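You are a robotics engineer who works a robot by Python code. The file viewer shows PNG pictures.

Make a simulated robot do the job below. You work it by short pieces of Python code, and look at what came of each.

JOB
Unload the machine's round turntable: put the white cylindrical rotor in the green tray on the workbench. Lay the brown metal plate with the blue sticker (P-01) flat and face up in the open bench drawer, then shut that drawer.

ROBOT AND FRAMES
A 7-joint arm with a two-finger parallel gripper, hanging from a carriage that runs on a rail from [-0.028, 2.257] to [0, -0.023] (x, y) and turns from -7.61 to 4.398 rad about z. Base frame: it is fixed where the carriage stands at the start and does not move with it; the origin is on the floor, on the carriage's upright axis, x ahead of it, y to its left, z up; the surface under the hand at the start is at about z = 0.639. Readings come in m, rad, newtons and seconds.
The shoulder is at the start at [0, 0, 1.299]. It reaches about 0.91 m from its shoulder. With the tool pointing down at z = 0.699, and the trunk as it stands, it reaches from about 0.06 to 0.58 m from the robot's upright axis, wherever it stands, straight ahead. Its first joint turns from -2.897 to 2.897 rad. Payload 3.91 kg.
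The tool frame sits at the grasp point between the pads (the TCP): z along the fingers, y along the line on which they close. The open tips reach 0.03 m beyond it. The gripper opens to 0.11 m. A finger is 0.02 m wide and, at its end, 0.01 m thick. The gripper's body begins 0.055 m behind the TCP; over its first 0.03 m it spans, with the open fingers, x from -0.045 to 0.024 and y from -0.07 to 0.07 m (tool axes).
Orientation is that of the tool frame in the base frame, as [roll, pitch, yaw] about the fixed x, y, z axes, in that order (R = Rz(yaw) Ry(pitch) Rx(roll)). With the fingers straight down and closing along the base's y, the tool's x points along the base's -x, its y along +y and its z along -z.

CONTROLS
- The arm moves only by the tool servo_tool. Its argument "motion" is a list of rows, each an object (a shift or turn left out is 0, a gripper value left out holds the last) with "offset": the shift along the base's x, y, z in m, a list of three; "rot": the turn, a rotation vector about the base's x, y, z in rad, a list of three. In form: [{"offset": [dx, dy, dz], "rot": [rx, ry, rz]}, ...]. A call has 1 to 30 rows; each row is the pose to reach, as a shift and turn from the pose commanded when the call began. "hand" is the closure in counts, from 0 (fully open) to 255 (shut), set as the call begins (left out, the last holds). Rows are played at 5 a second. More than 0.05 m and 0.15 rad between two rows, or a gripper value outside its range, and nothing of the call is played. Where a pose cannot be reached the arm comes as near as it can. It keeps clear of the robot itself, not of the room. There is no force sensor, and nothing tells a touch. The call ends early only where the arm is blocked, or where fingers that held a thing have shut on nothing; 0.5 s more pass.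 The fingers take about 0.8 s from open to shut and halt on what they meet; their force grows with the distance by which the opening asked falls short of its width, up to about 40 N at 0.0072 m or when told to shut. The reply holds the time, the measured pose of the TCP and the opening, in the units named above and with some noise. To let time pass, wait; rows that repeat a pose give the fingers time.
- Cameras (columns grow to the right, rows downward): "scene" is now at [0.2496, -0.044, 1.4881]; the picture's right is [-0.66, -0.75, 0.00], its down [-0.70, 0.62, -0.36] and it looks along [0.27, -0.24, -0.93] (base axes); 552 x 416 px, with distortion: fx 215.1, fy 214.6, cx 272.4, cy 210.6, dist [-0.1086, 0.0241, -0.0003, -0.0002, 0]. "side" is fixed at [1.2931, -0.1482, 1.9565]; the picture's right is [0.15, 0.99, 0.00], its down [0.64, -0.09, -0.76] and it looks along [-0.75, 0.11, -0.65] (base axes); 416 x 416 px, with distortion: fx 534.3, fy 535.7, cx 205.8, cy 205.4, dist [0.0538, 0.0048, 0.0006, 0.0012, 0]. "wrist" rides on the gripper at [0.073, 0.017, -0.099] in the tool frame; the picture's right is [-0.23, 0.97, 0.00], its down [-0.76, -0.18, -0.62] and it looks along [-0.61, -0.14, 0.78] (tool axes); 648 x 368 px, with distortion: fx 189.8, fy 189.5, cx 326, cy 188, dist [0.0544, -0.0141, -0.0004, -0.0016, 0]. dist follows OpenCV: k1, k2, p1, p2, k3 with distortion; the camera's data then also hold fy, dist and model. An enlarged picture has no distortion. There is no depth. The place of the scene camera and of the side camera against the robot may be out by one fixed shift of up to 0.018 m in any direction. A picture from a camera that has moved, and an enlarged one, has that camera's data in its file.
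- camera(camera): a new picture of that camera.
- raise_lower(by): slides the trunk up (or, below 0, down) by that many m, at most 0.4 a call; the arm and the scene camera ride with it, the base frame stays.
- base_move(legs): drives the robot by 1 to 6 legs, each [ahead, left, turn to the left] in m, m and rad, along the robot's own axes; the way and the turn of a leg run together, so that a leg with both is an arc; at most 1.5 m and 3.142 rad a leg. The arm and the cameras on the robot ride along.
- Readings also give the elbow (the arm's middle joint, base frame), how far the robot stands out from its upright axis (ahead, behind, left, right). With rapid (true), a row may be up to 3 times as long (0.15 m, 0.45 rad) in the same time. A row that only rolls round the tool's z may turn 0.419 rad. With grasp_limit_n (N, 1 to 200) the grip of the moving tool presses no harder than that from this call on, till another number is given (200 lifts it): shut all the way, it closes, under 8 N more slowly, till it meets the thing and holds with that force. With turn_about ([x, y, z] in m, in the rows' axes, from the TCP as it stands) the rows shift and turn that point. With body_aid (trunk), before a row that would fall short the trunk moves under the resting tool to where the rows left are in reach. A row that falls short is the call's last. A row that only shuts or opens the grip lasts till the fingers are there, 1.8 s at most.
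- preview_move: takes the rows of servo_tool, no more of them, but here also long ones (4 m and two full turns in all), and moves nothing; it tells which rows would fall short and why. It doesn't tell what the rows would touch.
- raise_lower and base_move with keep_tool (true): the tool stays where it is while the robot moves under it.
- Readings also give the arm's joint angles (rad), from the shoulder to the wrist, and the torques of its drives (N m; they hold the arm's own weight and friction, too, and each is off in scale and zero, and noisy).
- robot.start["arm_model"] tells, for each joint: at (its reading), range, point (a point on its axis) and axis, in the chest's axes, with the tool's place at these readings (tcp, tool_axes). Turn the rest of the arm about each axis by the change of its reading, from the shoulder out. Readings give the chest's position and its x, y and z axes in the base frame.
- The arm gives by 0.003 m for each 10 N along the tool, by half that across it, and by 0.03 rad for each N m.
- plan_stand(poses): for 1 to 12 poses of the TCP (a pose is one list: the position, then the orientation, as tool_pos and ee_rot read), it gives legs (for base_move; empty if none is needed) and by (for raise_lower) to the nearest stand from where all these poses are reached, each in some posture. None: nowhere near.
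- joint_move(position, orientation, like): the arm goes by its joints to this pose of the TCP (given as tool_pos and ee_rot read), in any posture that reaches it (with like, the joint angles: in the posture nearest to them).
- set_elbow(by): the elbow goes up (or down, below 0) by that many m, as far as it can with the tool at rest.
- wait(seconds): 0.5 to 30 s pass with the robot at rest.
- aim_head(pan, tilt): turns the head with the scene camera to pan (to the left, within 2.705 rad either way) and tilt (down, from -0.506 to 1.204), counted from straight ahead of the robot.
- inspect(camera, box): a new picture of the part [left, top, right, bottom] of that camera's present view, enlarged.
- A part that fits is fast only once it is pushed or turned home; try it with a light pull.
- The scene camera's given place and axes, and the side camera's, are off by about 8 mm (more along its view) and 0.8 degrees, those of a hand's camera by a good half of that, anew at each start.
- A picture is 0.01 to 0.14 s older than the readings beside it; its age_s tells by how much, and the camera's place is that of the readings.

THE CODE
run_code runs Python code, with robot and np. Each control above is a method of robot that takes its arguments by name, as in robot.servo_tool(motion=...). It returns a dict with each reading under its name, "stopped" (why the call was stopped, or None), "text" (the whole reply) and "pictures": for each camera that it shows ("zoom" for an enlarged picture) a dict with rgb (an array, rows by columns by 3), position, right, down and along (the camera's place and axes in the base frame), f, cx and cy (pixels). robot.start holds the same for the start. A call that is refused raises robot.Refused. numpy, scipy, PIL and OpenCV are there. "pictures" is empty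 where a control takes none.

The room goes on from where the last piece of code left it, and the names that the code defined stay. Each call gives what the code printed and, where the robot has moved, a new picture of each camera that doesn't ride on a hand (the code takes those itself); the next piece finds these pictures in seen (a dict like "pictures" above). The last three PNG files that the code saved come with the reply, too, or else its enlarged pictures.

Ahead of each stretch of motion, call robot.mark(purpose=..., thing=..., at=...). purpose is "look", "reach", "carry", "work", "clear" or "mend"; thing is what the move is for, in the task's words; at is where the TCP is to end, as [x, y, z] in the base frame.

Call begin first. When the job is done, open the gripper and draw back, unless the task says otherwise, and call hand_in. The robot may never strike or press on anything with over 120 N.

Request:
begin()

```text
The code runs in /workdir/runs/start0.
time: 0.0
tool_pos: [-0.3502, 0.1881, 1.2158]
ee_rot: [-3.141, 0.0, 3.141]
gripper_width: 0.1101
joint angles: [-1.709, 1.445, -1.136, 2.089, 1.679, -2.011, -2.487]
joint torques: [0.18, 23.63, 10.5, -1.13, 0.08, -0.11, 0.13]
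elbow: [-0.0827, 0.3491, 1.2712]
trunk travel left (down, up): [-0.222, 0.358]
robot x, y, heading: [0.0021, 0.0032, 0.001]
stands out: [0.321, 0.452, 0.423, 0.122]
chest position: [0.0005, 0.0002, 1.2991]
chest axes: [[1.0, 0.0, 0.0], [0.0, 1.0, 0.0], [0.0, 0.0, 1.0]]
head pan, tilt: [-0.726, 1.201]
at 0 s; pictures: scene, side
```

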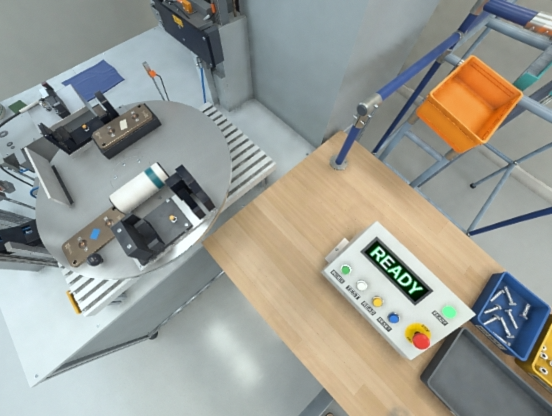

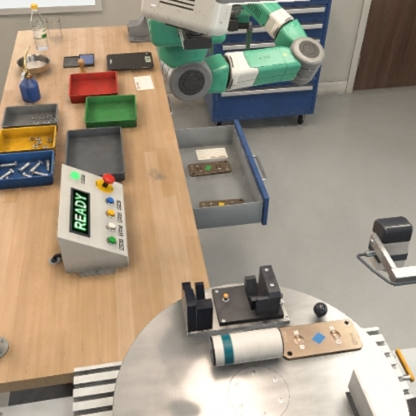

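```python
import json
from PIL import Image
s=robot.start
for k,v in s.items():
    if k not in('pictures','text'): print(k,v)
for k,p in s['pictures'].items():
    print(k,{a:b for a,b in p.items() if a!='rgb'})
w=robot.camera(camera='wrist')
print(w['text'])
def save(p,n,sc=1):
    im=Image.fromarray(p['rgb'])
    if sc!=1: im=im.resize((int(im.width*sc),int(im.height*sc)),Image.LANCZOS)
    im.save(n)
save(w['pictures']['wrist'],'w.png',2)
save(s['pictures']['scene'],'sc.png',2.5)
save(s['pictures']['side'],'sd.png',2.5)
```

```text
stopped None
time 0.0
tool_pos [-0.3502, 0.1881, 1.2158]
ee_rot [-3.141, 0.0, 3.141]
gripper_width 0.1101
joint angles [-1.709, 1.445, -1.136, 2.089, 1.679, -2.011, -2.487]
joint torques [0.18, 23.63, 10.5, -1.13, 0.08, -0.11, 0.13]
elbow [-0.0827, 0.3491, 1.2712]
trunk travel left (down, up) [-0.222, 0.358]
robot x, y, heading [0.0021, 0.0032, 0.001]
stands out [0.321, 0.452, 0.423, 0.122]
chest position [0.0005, 0.0002, 1.2991]
chest axes [[1.0, 0.0, 0.0], [0.0, 1.0, 0.0], [0.0, 0.0, 1.0]]
head pan, tilt [-0.726, 1.201]
arm_model {'at': [-1.70903, 1.44513, -1.13638, 2.09003, 1.67988, -2.0101, -2.48797], 'range': [[-2.86234, 2.86234], [-1.15192, 2.16421], [-2.56563, 2.56563], [0.03491, 2.56563], [-2.86234, 2.86234], [-2.00713, 2.00713], [-3.00197, 3.00197]], 'point': [[0.0, 0.0, 0.1028], [0.0, 0.0, 0.0], [-0.0146, 0.1048, -0.0134], [-0.0826, 0.3467, -0.0289], [-0.1831, 0.3167, 0.0216], [-0.3514, 0.1877, 0.1211], [-0.3513, 0.1877, 0.0511]], 'axis': [[0.0, 0.0, -1.0], [0.9905, 0.1378, 0.0], [-0.1367, 0.9827, -0.1253], [0.4013, 0.1706, 0.8999], [-0.7186, -0.5507, 0.4248], [-0.6083, 0.7937, -0.0002], [0.0005, 0.0002, -1.0]], 'slides': [False, False, False, False, False, False, False], 'tcp': [-0.3513, 0.1878, -0.0839], 'tool_axes': [[-1.0, -0.0003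, -0.0005], [-0.0003, 1.0, 0.0002], [0.0005, 0.0002, -1.0]]}
scene {'position': array([ 0.2496, -0.044 ,  1.4881]), 'right': array([-0.664 , -0.7477,  0.    ]), 'down': array([-0.6969,  0.6189, -0.3624]), 'along': array([ 0.2709, -0.2406, -0.932 ]), 'f': 215.1, 'cx': 272.4, 'cy': 210.6, 'fy': 214.6, 'dist': array([-0.1086,  0.0241, -0.0003, -0.0002,  0.    ]), 'model': 'radial', 'age_s': 0.032}
wrist {'position': array([-0.4251,  0.2052,  1.314 ]), 'right': array([2.271e-01, 9.738e-01, 9.000e-04]), 'down': array([ 0.7611, -0.1781,  0.6237]), 'along': array([ 0.6075, -0.1411, -0.7817]), 'f': 189.8, 'cx': 326.0, 'cy': 188.0, 'fy': 189.5, 'dist': array([ 0.0544, -0.0141, -0.0004, -0.0016,  0.    ]), 'model': 'radial', 'age_s': 0.021}
side {'position': array([ 1.2931, -0.1482,  1.9565]), 'right': array([0.1465, 0.9892, 0.    ]), 'down': array([ 0.6395, -0.0947, -0.7629]), 'along': array([-0.7547,  0.1118, -0.6465]), 'f': 534.3, 'cx': 205.8, 'cy': 205.4, 'fy': 535.7, 'dist': array([0.0538, 0.0048, 0.0006, 0.0012, 0.    ]), 'model': 'radial', 'age_s': 0.043}
taken
at 0 s; pictures: w.png, sc.png, sd.png
```

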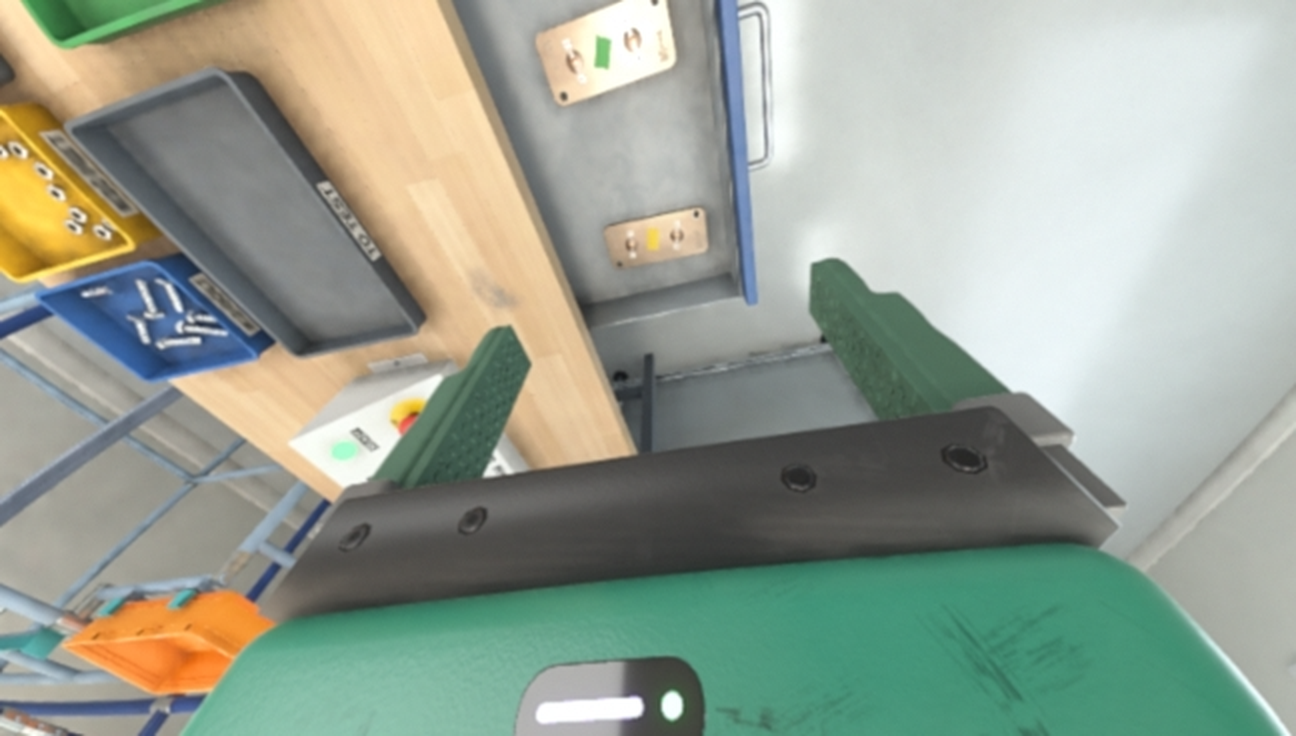

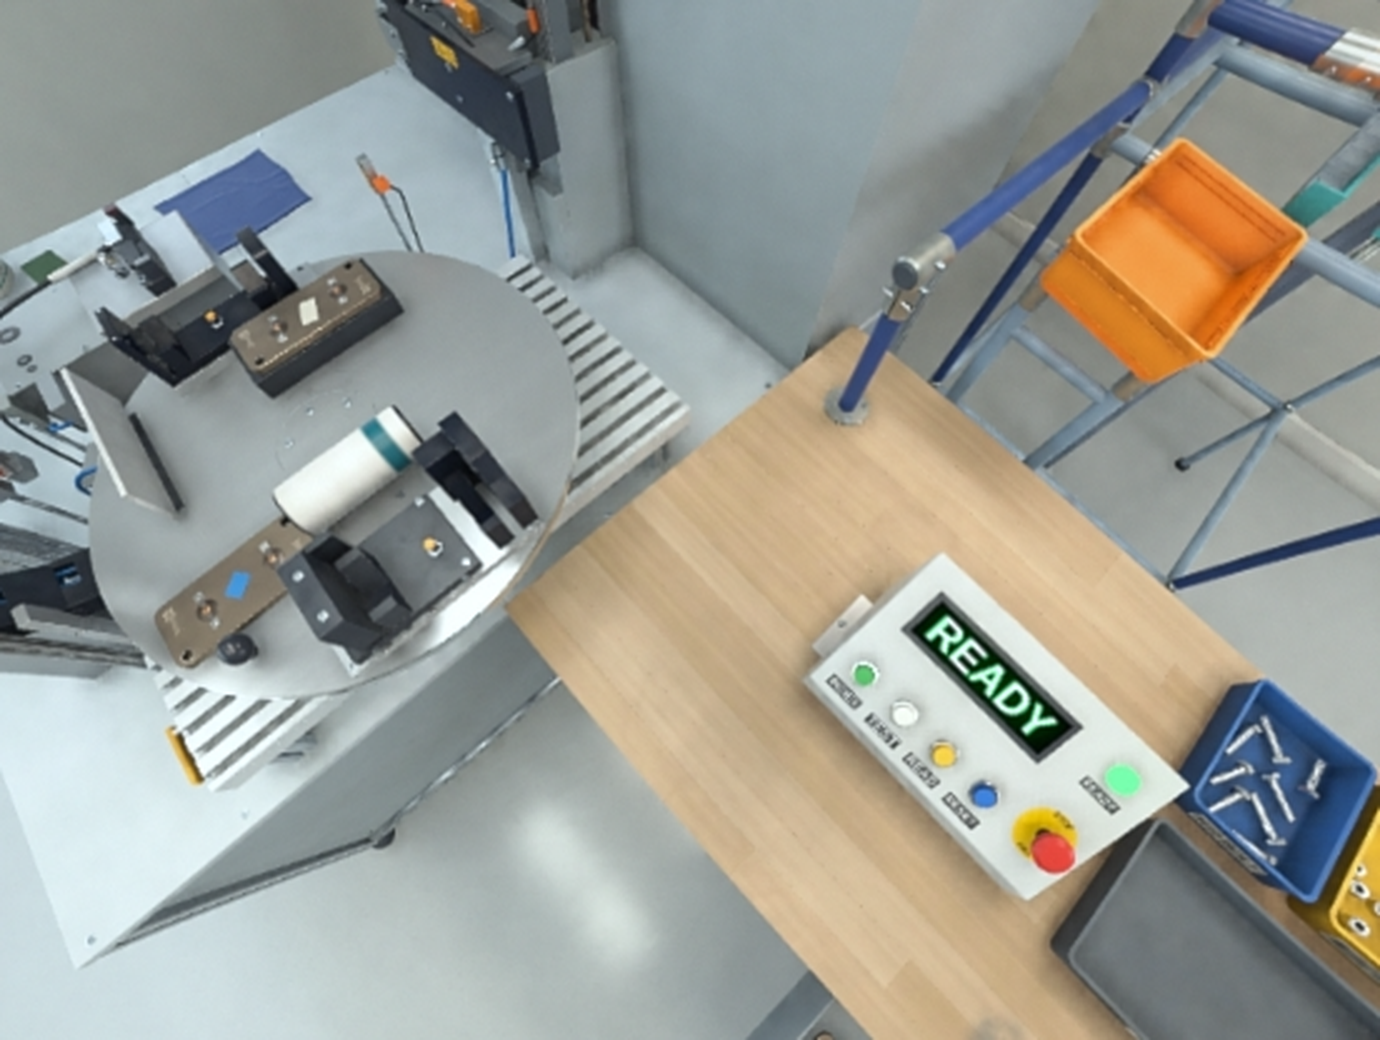

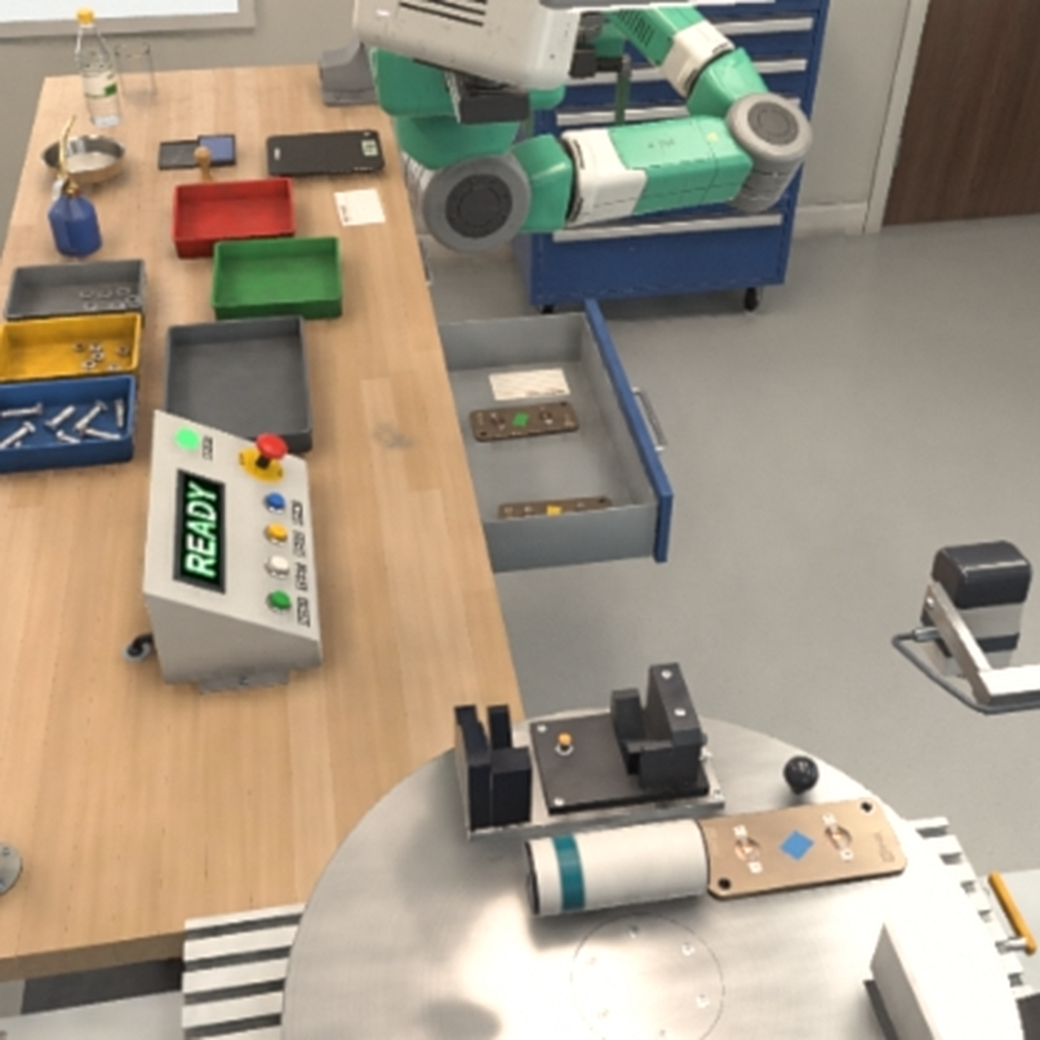

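```python
Z={}
def zoom(cam,box,name):
    r=robot.inspect(camera=cam,box=box)
    p=r['pictures']['zoom']; Z[name]=p
    print(name,p['rgb'].shape,{a:b for a,b in p.items() if a!='rgb'})
    save(p,name+'.png')
    return p
zoom('scene',[50,145,230,285],'a1')
zoom('side',[170,260,380,400],'a2')
zoom('side',[165,105,285,235],'a3')
```

```text
a1 (417, 552, 3) {'position': array([ 0.2496, -0.044 ,  1.4881]), 'right': array([-0.664 , -0.7477,  0.    ]), 'down': array([-0.6969,  0.6189, -0.3624]), 'along': array([ 0.2709, -0.2406, -0.932 ]), 'f': 570.5, 'cx': 663.0, 'cy': 194.9, 'age_s': 0.032}
a2 (416, 416, 3) {'position': array([ 1.2931, -0.1482,  1.9565]), 'right': array([0.1465, 0.9892, 0.    ]), 'down': array([ 0.6395, -0.0947, -0.7629]), 'along': array([-0.7547,  0.1118, -0.6465]), 'f': 1065.4, 'cx': 71.3, 'cy': -3.6, 'age_s': 0.043}
a3 (416, 416, 3) {'position': array([ 1.2931, -0.1482,  1.9565]), 'right': array([0.1465, 0.9892, 0.    ]), 'down': array([ 0.6395, -0.0947, -0.7629]), 'along': array([-0.7547,  0.1118, -0.6465]), 'f': 1716.6, 'cx': 146.4, 'cy': 321.0, 'age_s': 0.043}
at 0 s; pictures: a1.png, a2.png, a3.png
```

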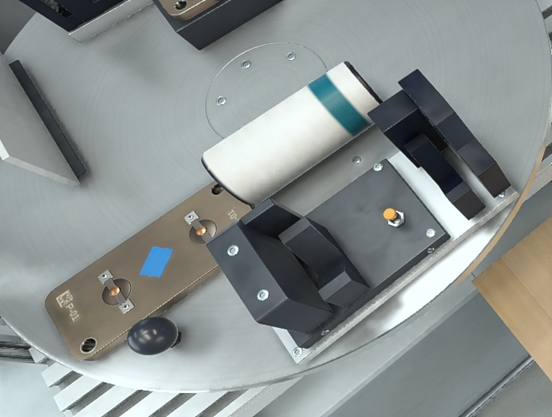

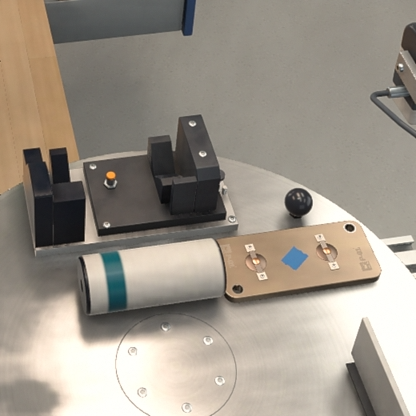

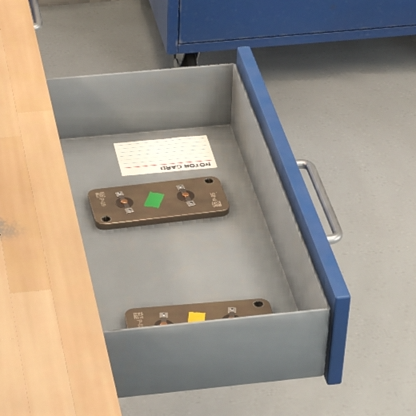

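```python
def zoom(cam,box,name,sc=2):
    r=robot.inspect(camera=cam,box=box)
    p=r['pictures']['zoom']; Z[name]=p
    print(name,p['rgb'].shape,{a:b for a,b in p.items() if a in('f','cx','cy')})
    save(p,name+'.png',sc)
    return p
zoom('scene',[55,195,145,275],'b1')
zoom('side',[275,295,370,375],'b2')
zoom('side',[200,305,295,385],'b3')
```

```text
b1 (417, 552, 3) {'f': 1004.1, 'cx': 1151.1, 'cy': 80.5}
b2 (416, 416, 3) {'f': 2357.6, 'cx': -302.9, 'cy': -358.3}
b3 (416, 416, 3) {'f': 2349.6, 'cx': 25.5, 'cy': -400.8}
at 0 s; pictures: b1.png, b2.png, b3.png
```

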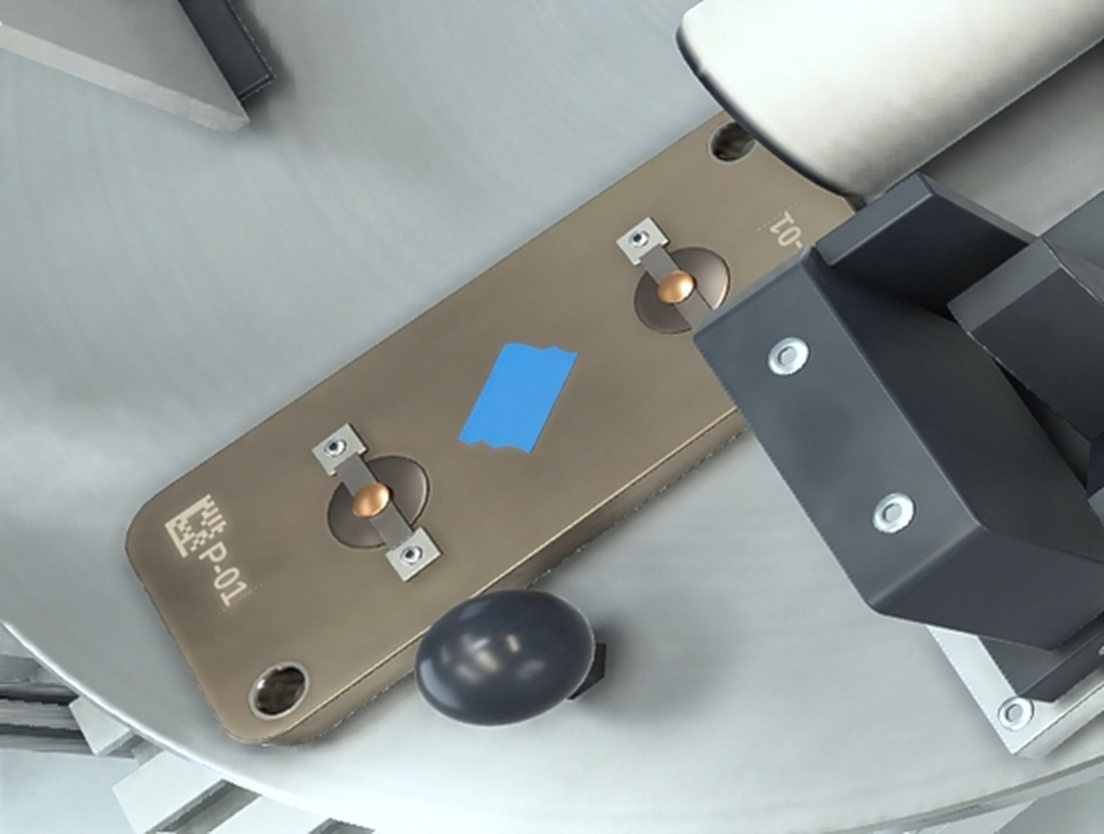

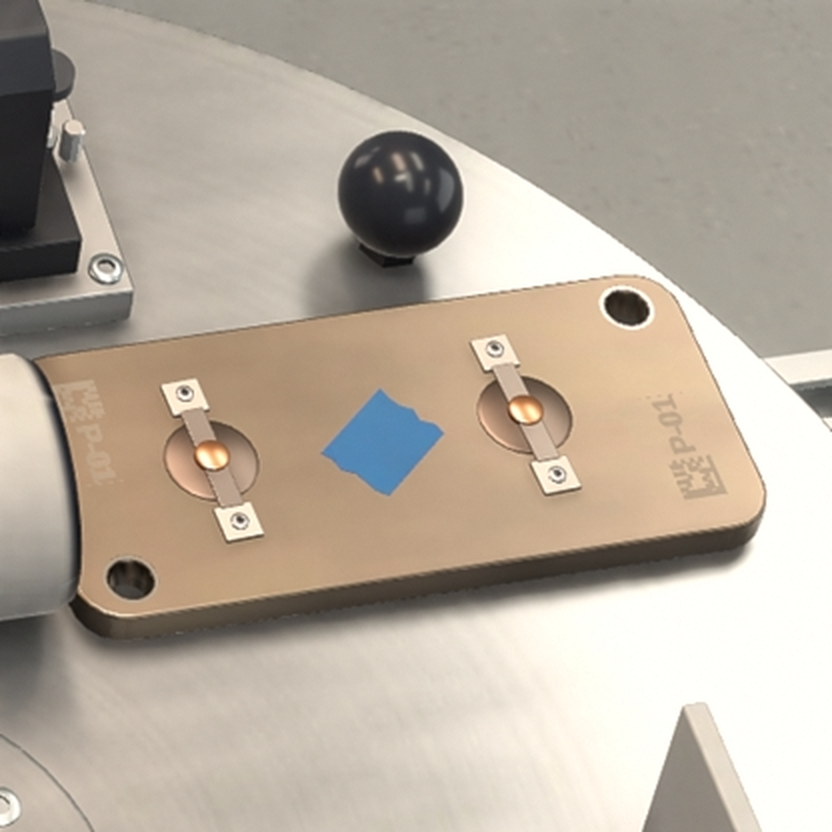

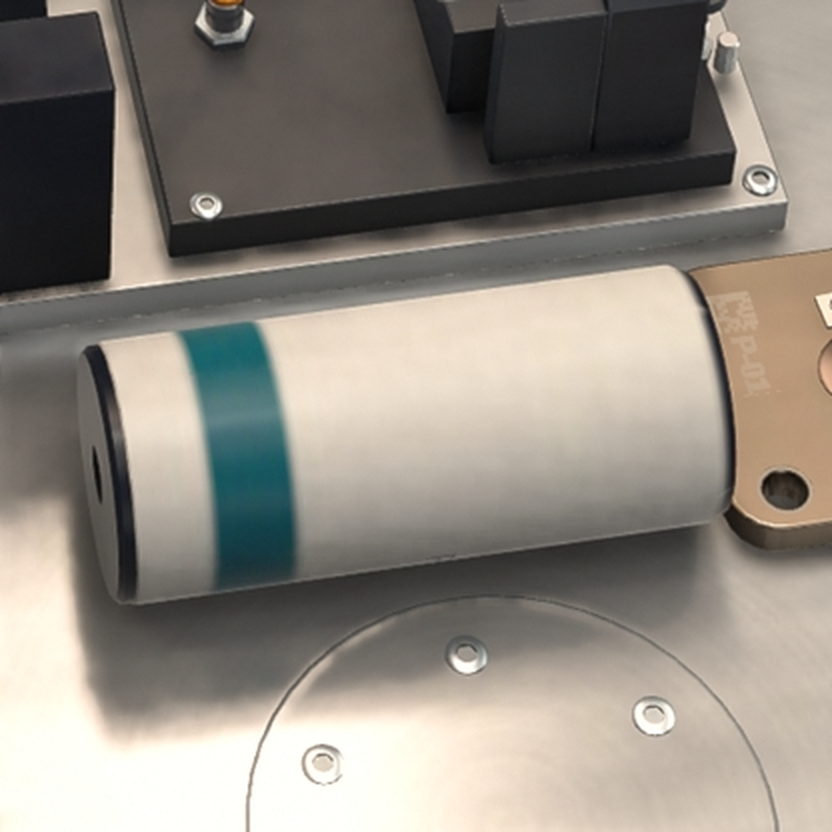

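```python
import cv2
def ray(p,uv,sc=1):
    u=(uv[0]+.5)/sc-.5; v=(uv[1]+.5)/sc-.5
    if 'dist' in p and p['dist'] is not None:
        K=np.array([[p['f'],0,p['cx']],[0,p.get('fy',p['f']),p['cy']],[0,0,1.]])
        x,y=cv2.undistortPointsIter(np.array([[[u,v]]],float),K,np.array(p['dist'],float),None,None,(3,100,1e-9))[0,0]
    else:
        x=(u-p['cx'])/p['f']; y=(v-p['cy'])/p['f']
    d=x*np.array(p['right'])+y*np.array(p['down'])+np.array(p['along'])
    return np.array(p['position'],float),d/np.linalg.norm(d)
def tri(*rs):
    A=np.zeros((3,3));b=np.zeros(3)
    for o,d in rs:
        M=np.eye(3)-np.outer(d,d);A+=M;b+=M@o
    X=np.linalg.solve(A,b)
    return X,[float(np.linalg.norm(np.cross(X-o,d))) for o,d in rs]
def onz(r,z):
    o,d=r; return o+d*(z-o[2])/d[2]
def proj(p,X,sc=1):
    X=np.array(X,float)-np.array(p['position'])
    c=np.array([X@p['right'],X@p['down'],X@p['along']])
    if 'dist' in p:
        K=np.array([[p['f'],0,p['cx']],[0,p.get('fy',p['f']),p['cy']],[0,0,1.]])
        uv=cv2.projectPoints(c[None],np.zeros(3),np.zeros(3),K,np.array(p['dist'],float))[0][0,0]
    else: uv=np.array([p['f']*c[0]/c[2]+p['cx'],p['f']*c[1]/c[2]+p['cy']])
    return (uv+.5)*sc-.5
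np.set_printoptions(precision=4,suppress=True)
pairs={'stud_o':((371,499),(525,409)),'stud_i':((676,287),(211,456)),'hole_o':((278,690),(627,307)),'hole_i':((731,142),(131,578)),'ball':((505,657),(401,193)),'fixscrew':((1016,713),(105,268)),'s1':((336,447),(557,474)),'s2':((412,553),(495,348)),'s3':((640,238),(240,520))}
for k,(a,b) in pairs.items():
    print(k,*tri(ray(Z['b1'],a,2),ray(Z['b2'],b,2)))
zoom('scene',[100,145,200,225],'c1')
zoom('scene',[105,175,225,275],'c2')
zoom('side',[175,255,295,345],'c3')
```

```text
stud_o [0.6368 0.2346 1.0012] [0.006172378697076219, 0.0061723786970762735]
stud_i [0.6391 0.1552 1.0006] [0.006444442516867694, 0.006444442516867667]
hole_o [0.6089 0.2709 0.9987] [0.006077815141236294, 0.006077815141236105]
hole_i [0.6687 0.1276 0.9984] [0.006571715812192056, 0.006571715812192064]
ball [0.5738 0.2219 1.0089] [0.006000954219116892, 0.0060009542191169375]
fixscrew [0.524  0.1692 0.926 ] [0.008746351360554162, 0.00874635136055411]
s1 [0.6557 0.2364 1.0004] [0.0061455637638263404, 0.006145563763826441]
s2 [0.6179 0.2331 1.0007] [0.005892495264442466, 0.005892495264442586]
s3 [0.6578 0.1567 1.0003] [0.0061077071588476325, 0.006107707158847541]
c1 (417, 552, 3) {'f': 1037.6, 'cx': 902.4, 'cy': 342.4}
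c2 (417, 552, 3) {'f': 832.8, 'cx': 717.3, 'cy': 147.6}
c3 (416, 416, 3) {'f': 1857.1, 'cx': 106.8, 'cy': -118.8}
at 0 s; pictures: c1.png, c2.png, c3.png
```

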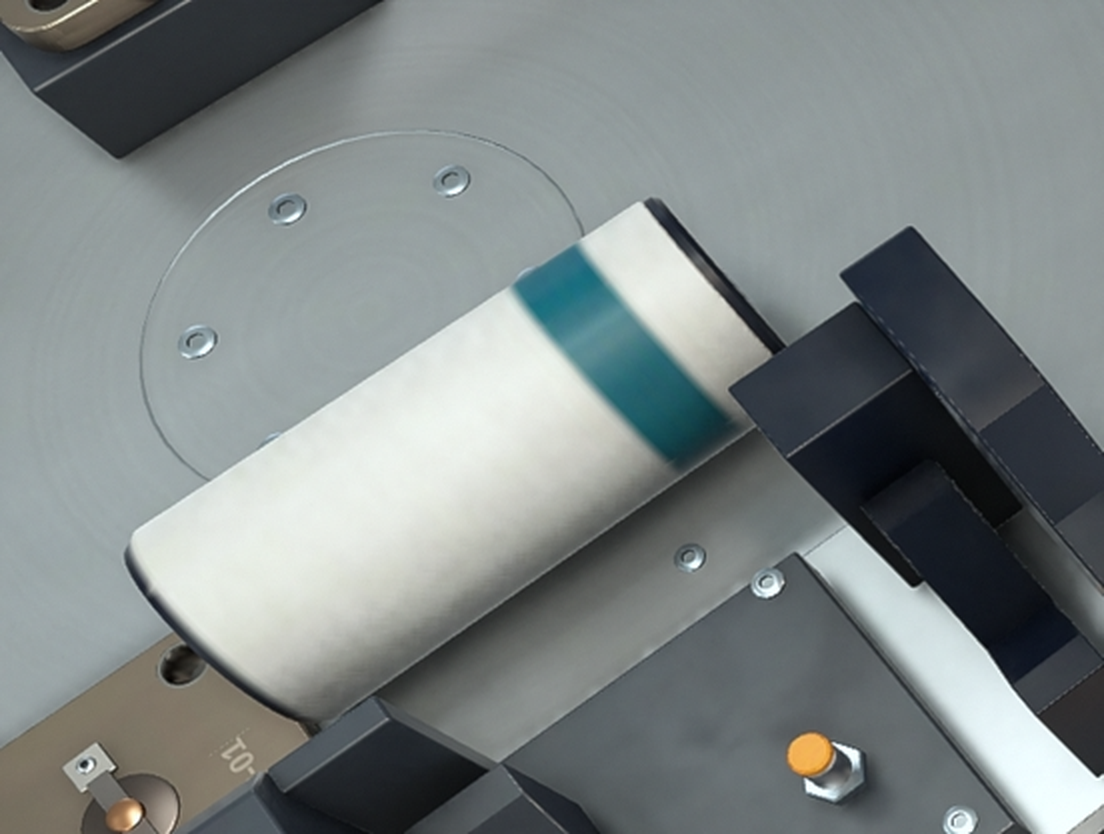

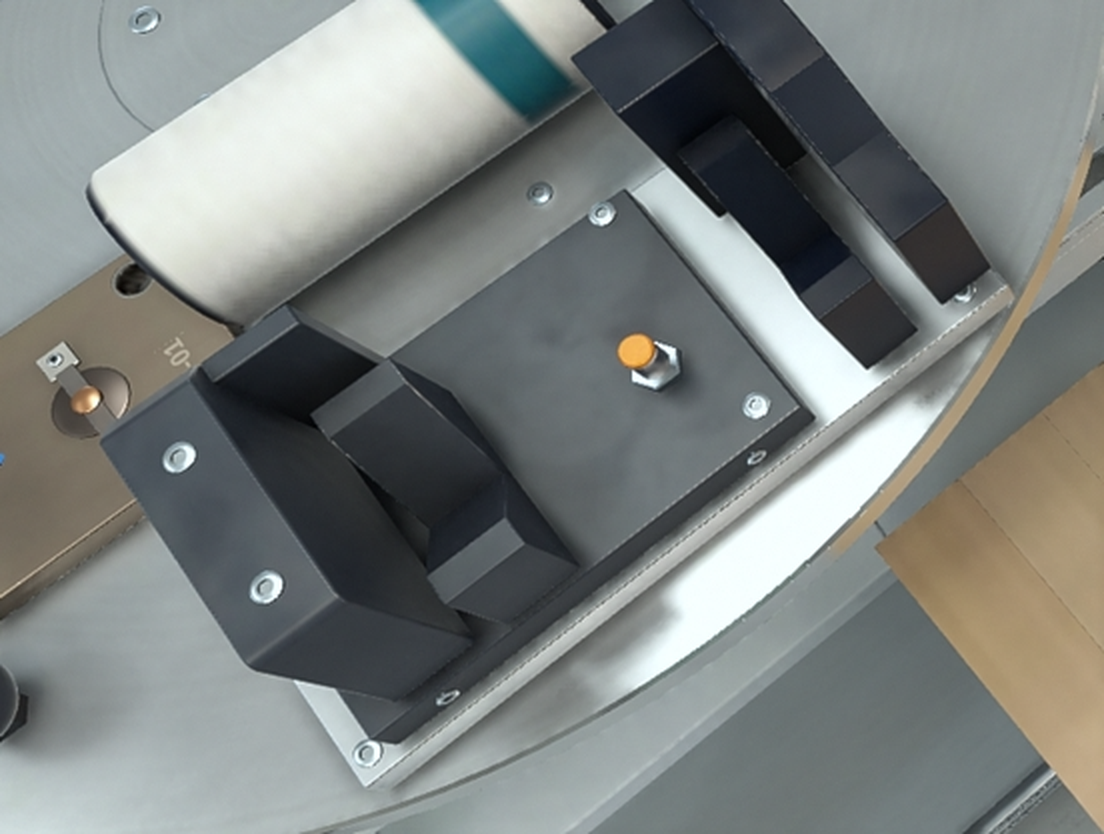

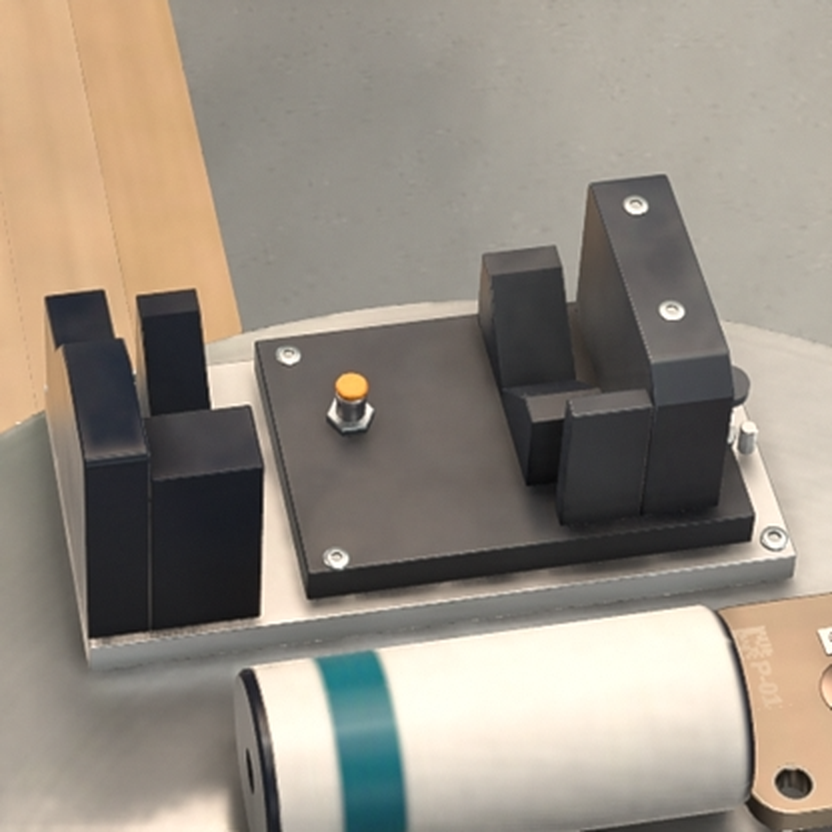

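```python
zoom('scene',[310,215,490,365],'d1')
zoom('side',[40,160,160,280],'d2')
zoom('wrist',[120,150,270,260],'d3')
```

```text
d1 (417, 552, 3) {'f': 521.7, 'cx': -70.5, 'cy': -10.8}
d2 (416, 416, 3) {'f': 1859.6, 'cx': 574.8, 'cy': 157.3}
d3 (372, 648, 3) {'f': 647.5, 'cx': 753.6, 'cy': 128.8}
at 0 s; pictures: d1.png, d2.png, d3.png
```

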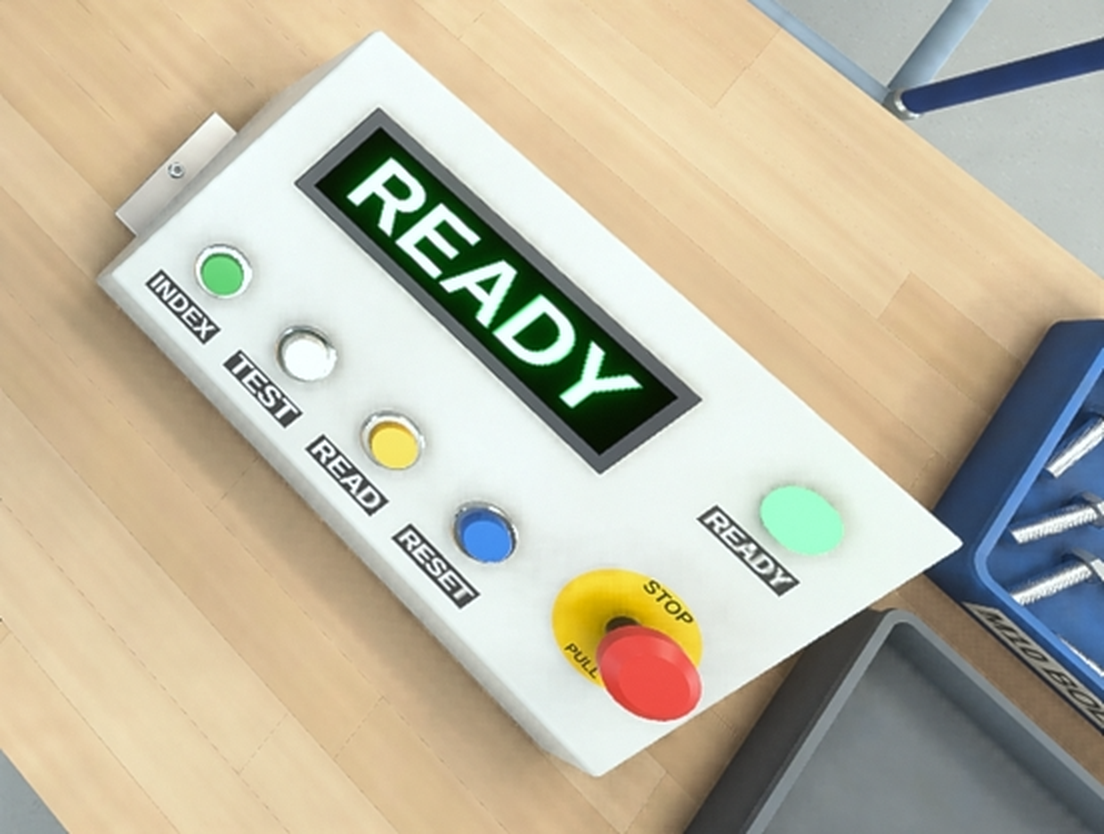

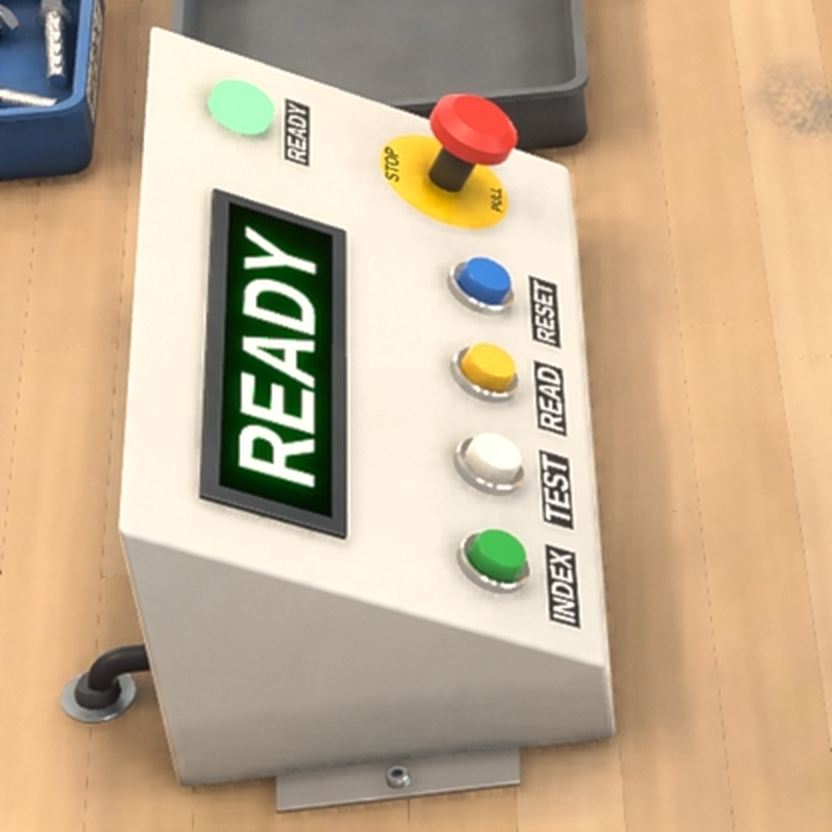

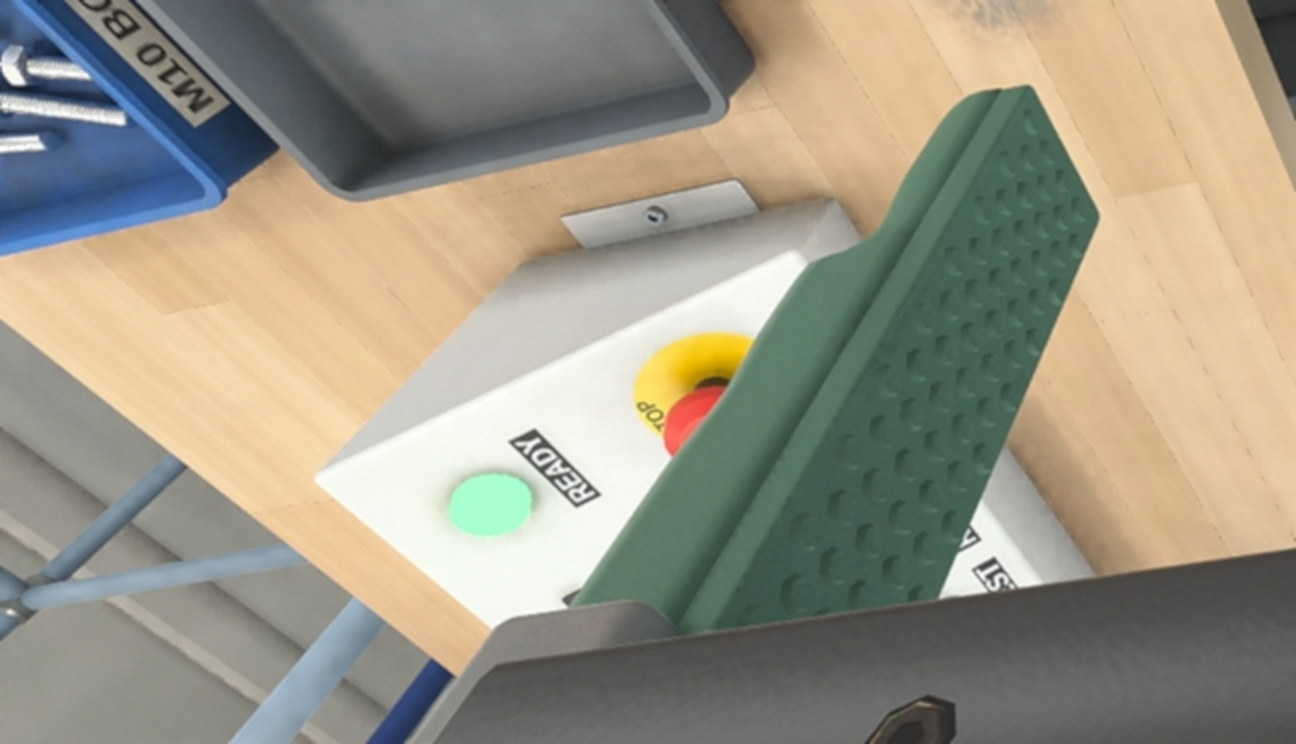

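```python
zoom('wrist',[220,0,420,175],'e1')
zoom('wrist',[250,0,400,70],'e2')
zoom('wrist',[270,85,400,170],'e3')
```

```text
e1 (372, 648, 3) {'f': 419.4, 'cx': 336.3, 'cy': 400.2}
e2 (372, 648, 3) {'f': 840.4, 'cx': 327.2, 'cy': 841.7}
e3 (372, 648, 3) {'f': 843.4, 'cx': 284.2, 'cy': 451.4}
at 0 s; pictures: e1.png, e2.png, e3.png
```

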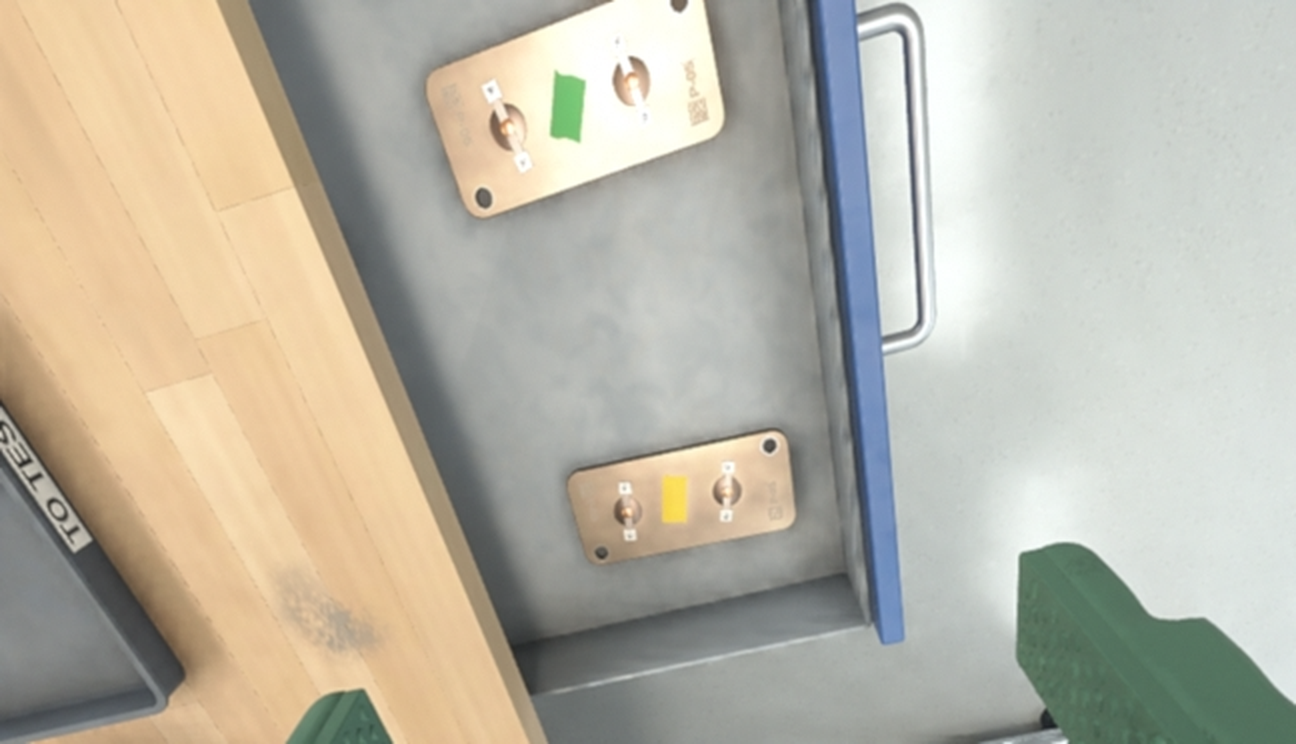

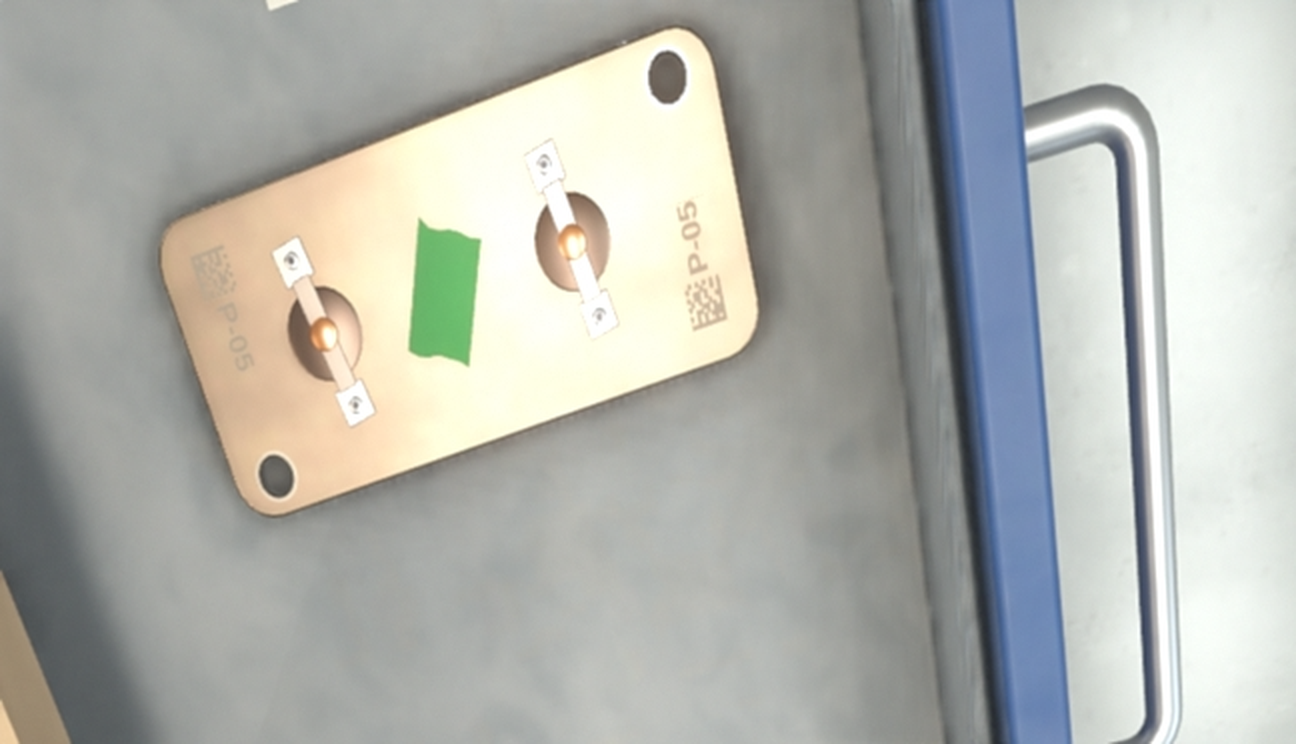

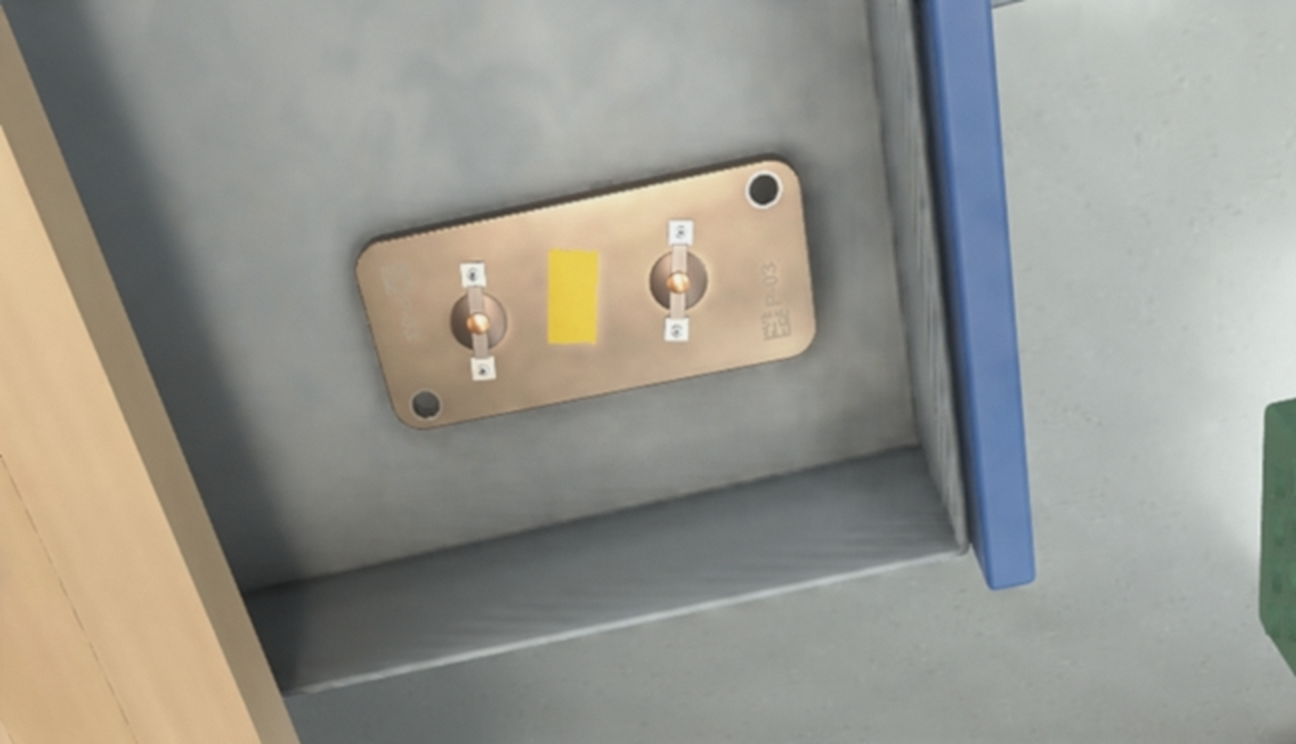

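```python
zoom('side',[65,65,155,145],'f1')
zoom('side',[180,140,275,230],'f2')
zoom('wrist',[0,0,230,190],'f3')
```

```text
f1 (416, 416, 3) {'f': 2478.9, 'cx': 650.9, 'cy': 670.9}
f2 (416, 416, 3) {'f': 2341.5, 'cx': 113.0, 'cy': 297.1}
f3 (372, 648, 3) {'f': 373.6, 'cx': 651.6, 'cy': 367.8}
at 0 s; pictures: f1.png, f2.png, f3.png
```

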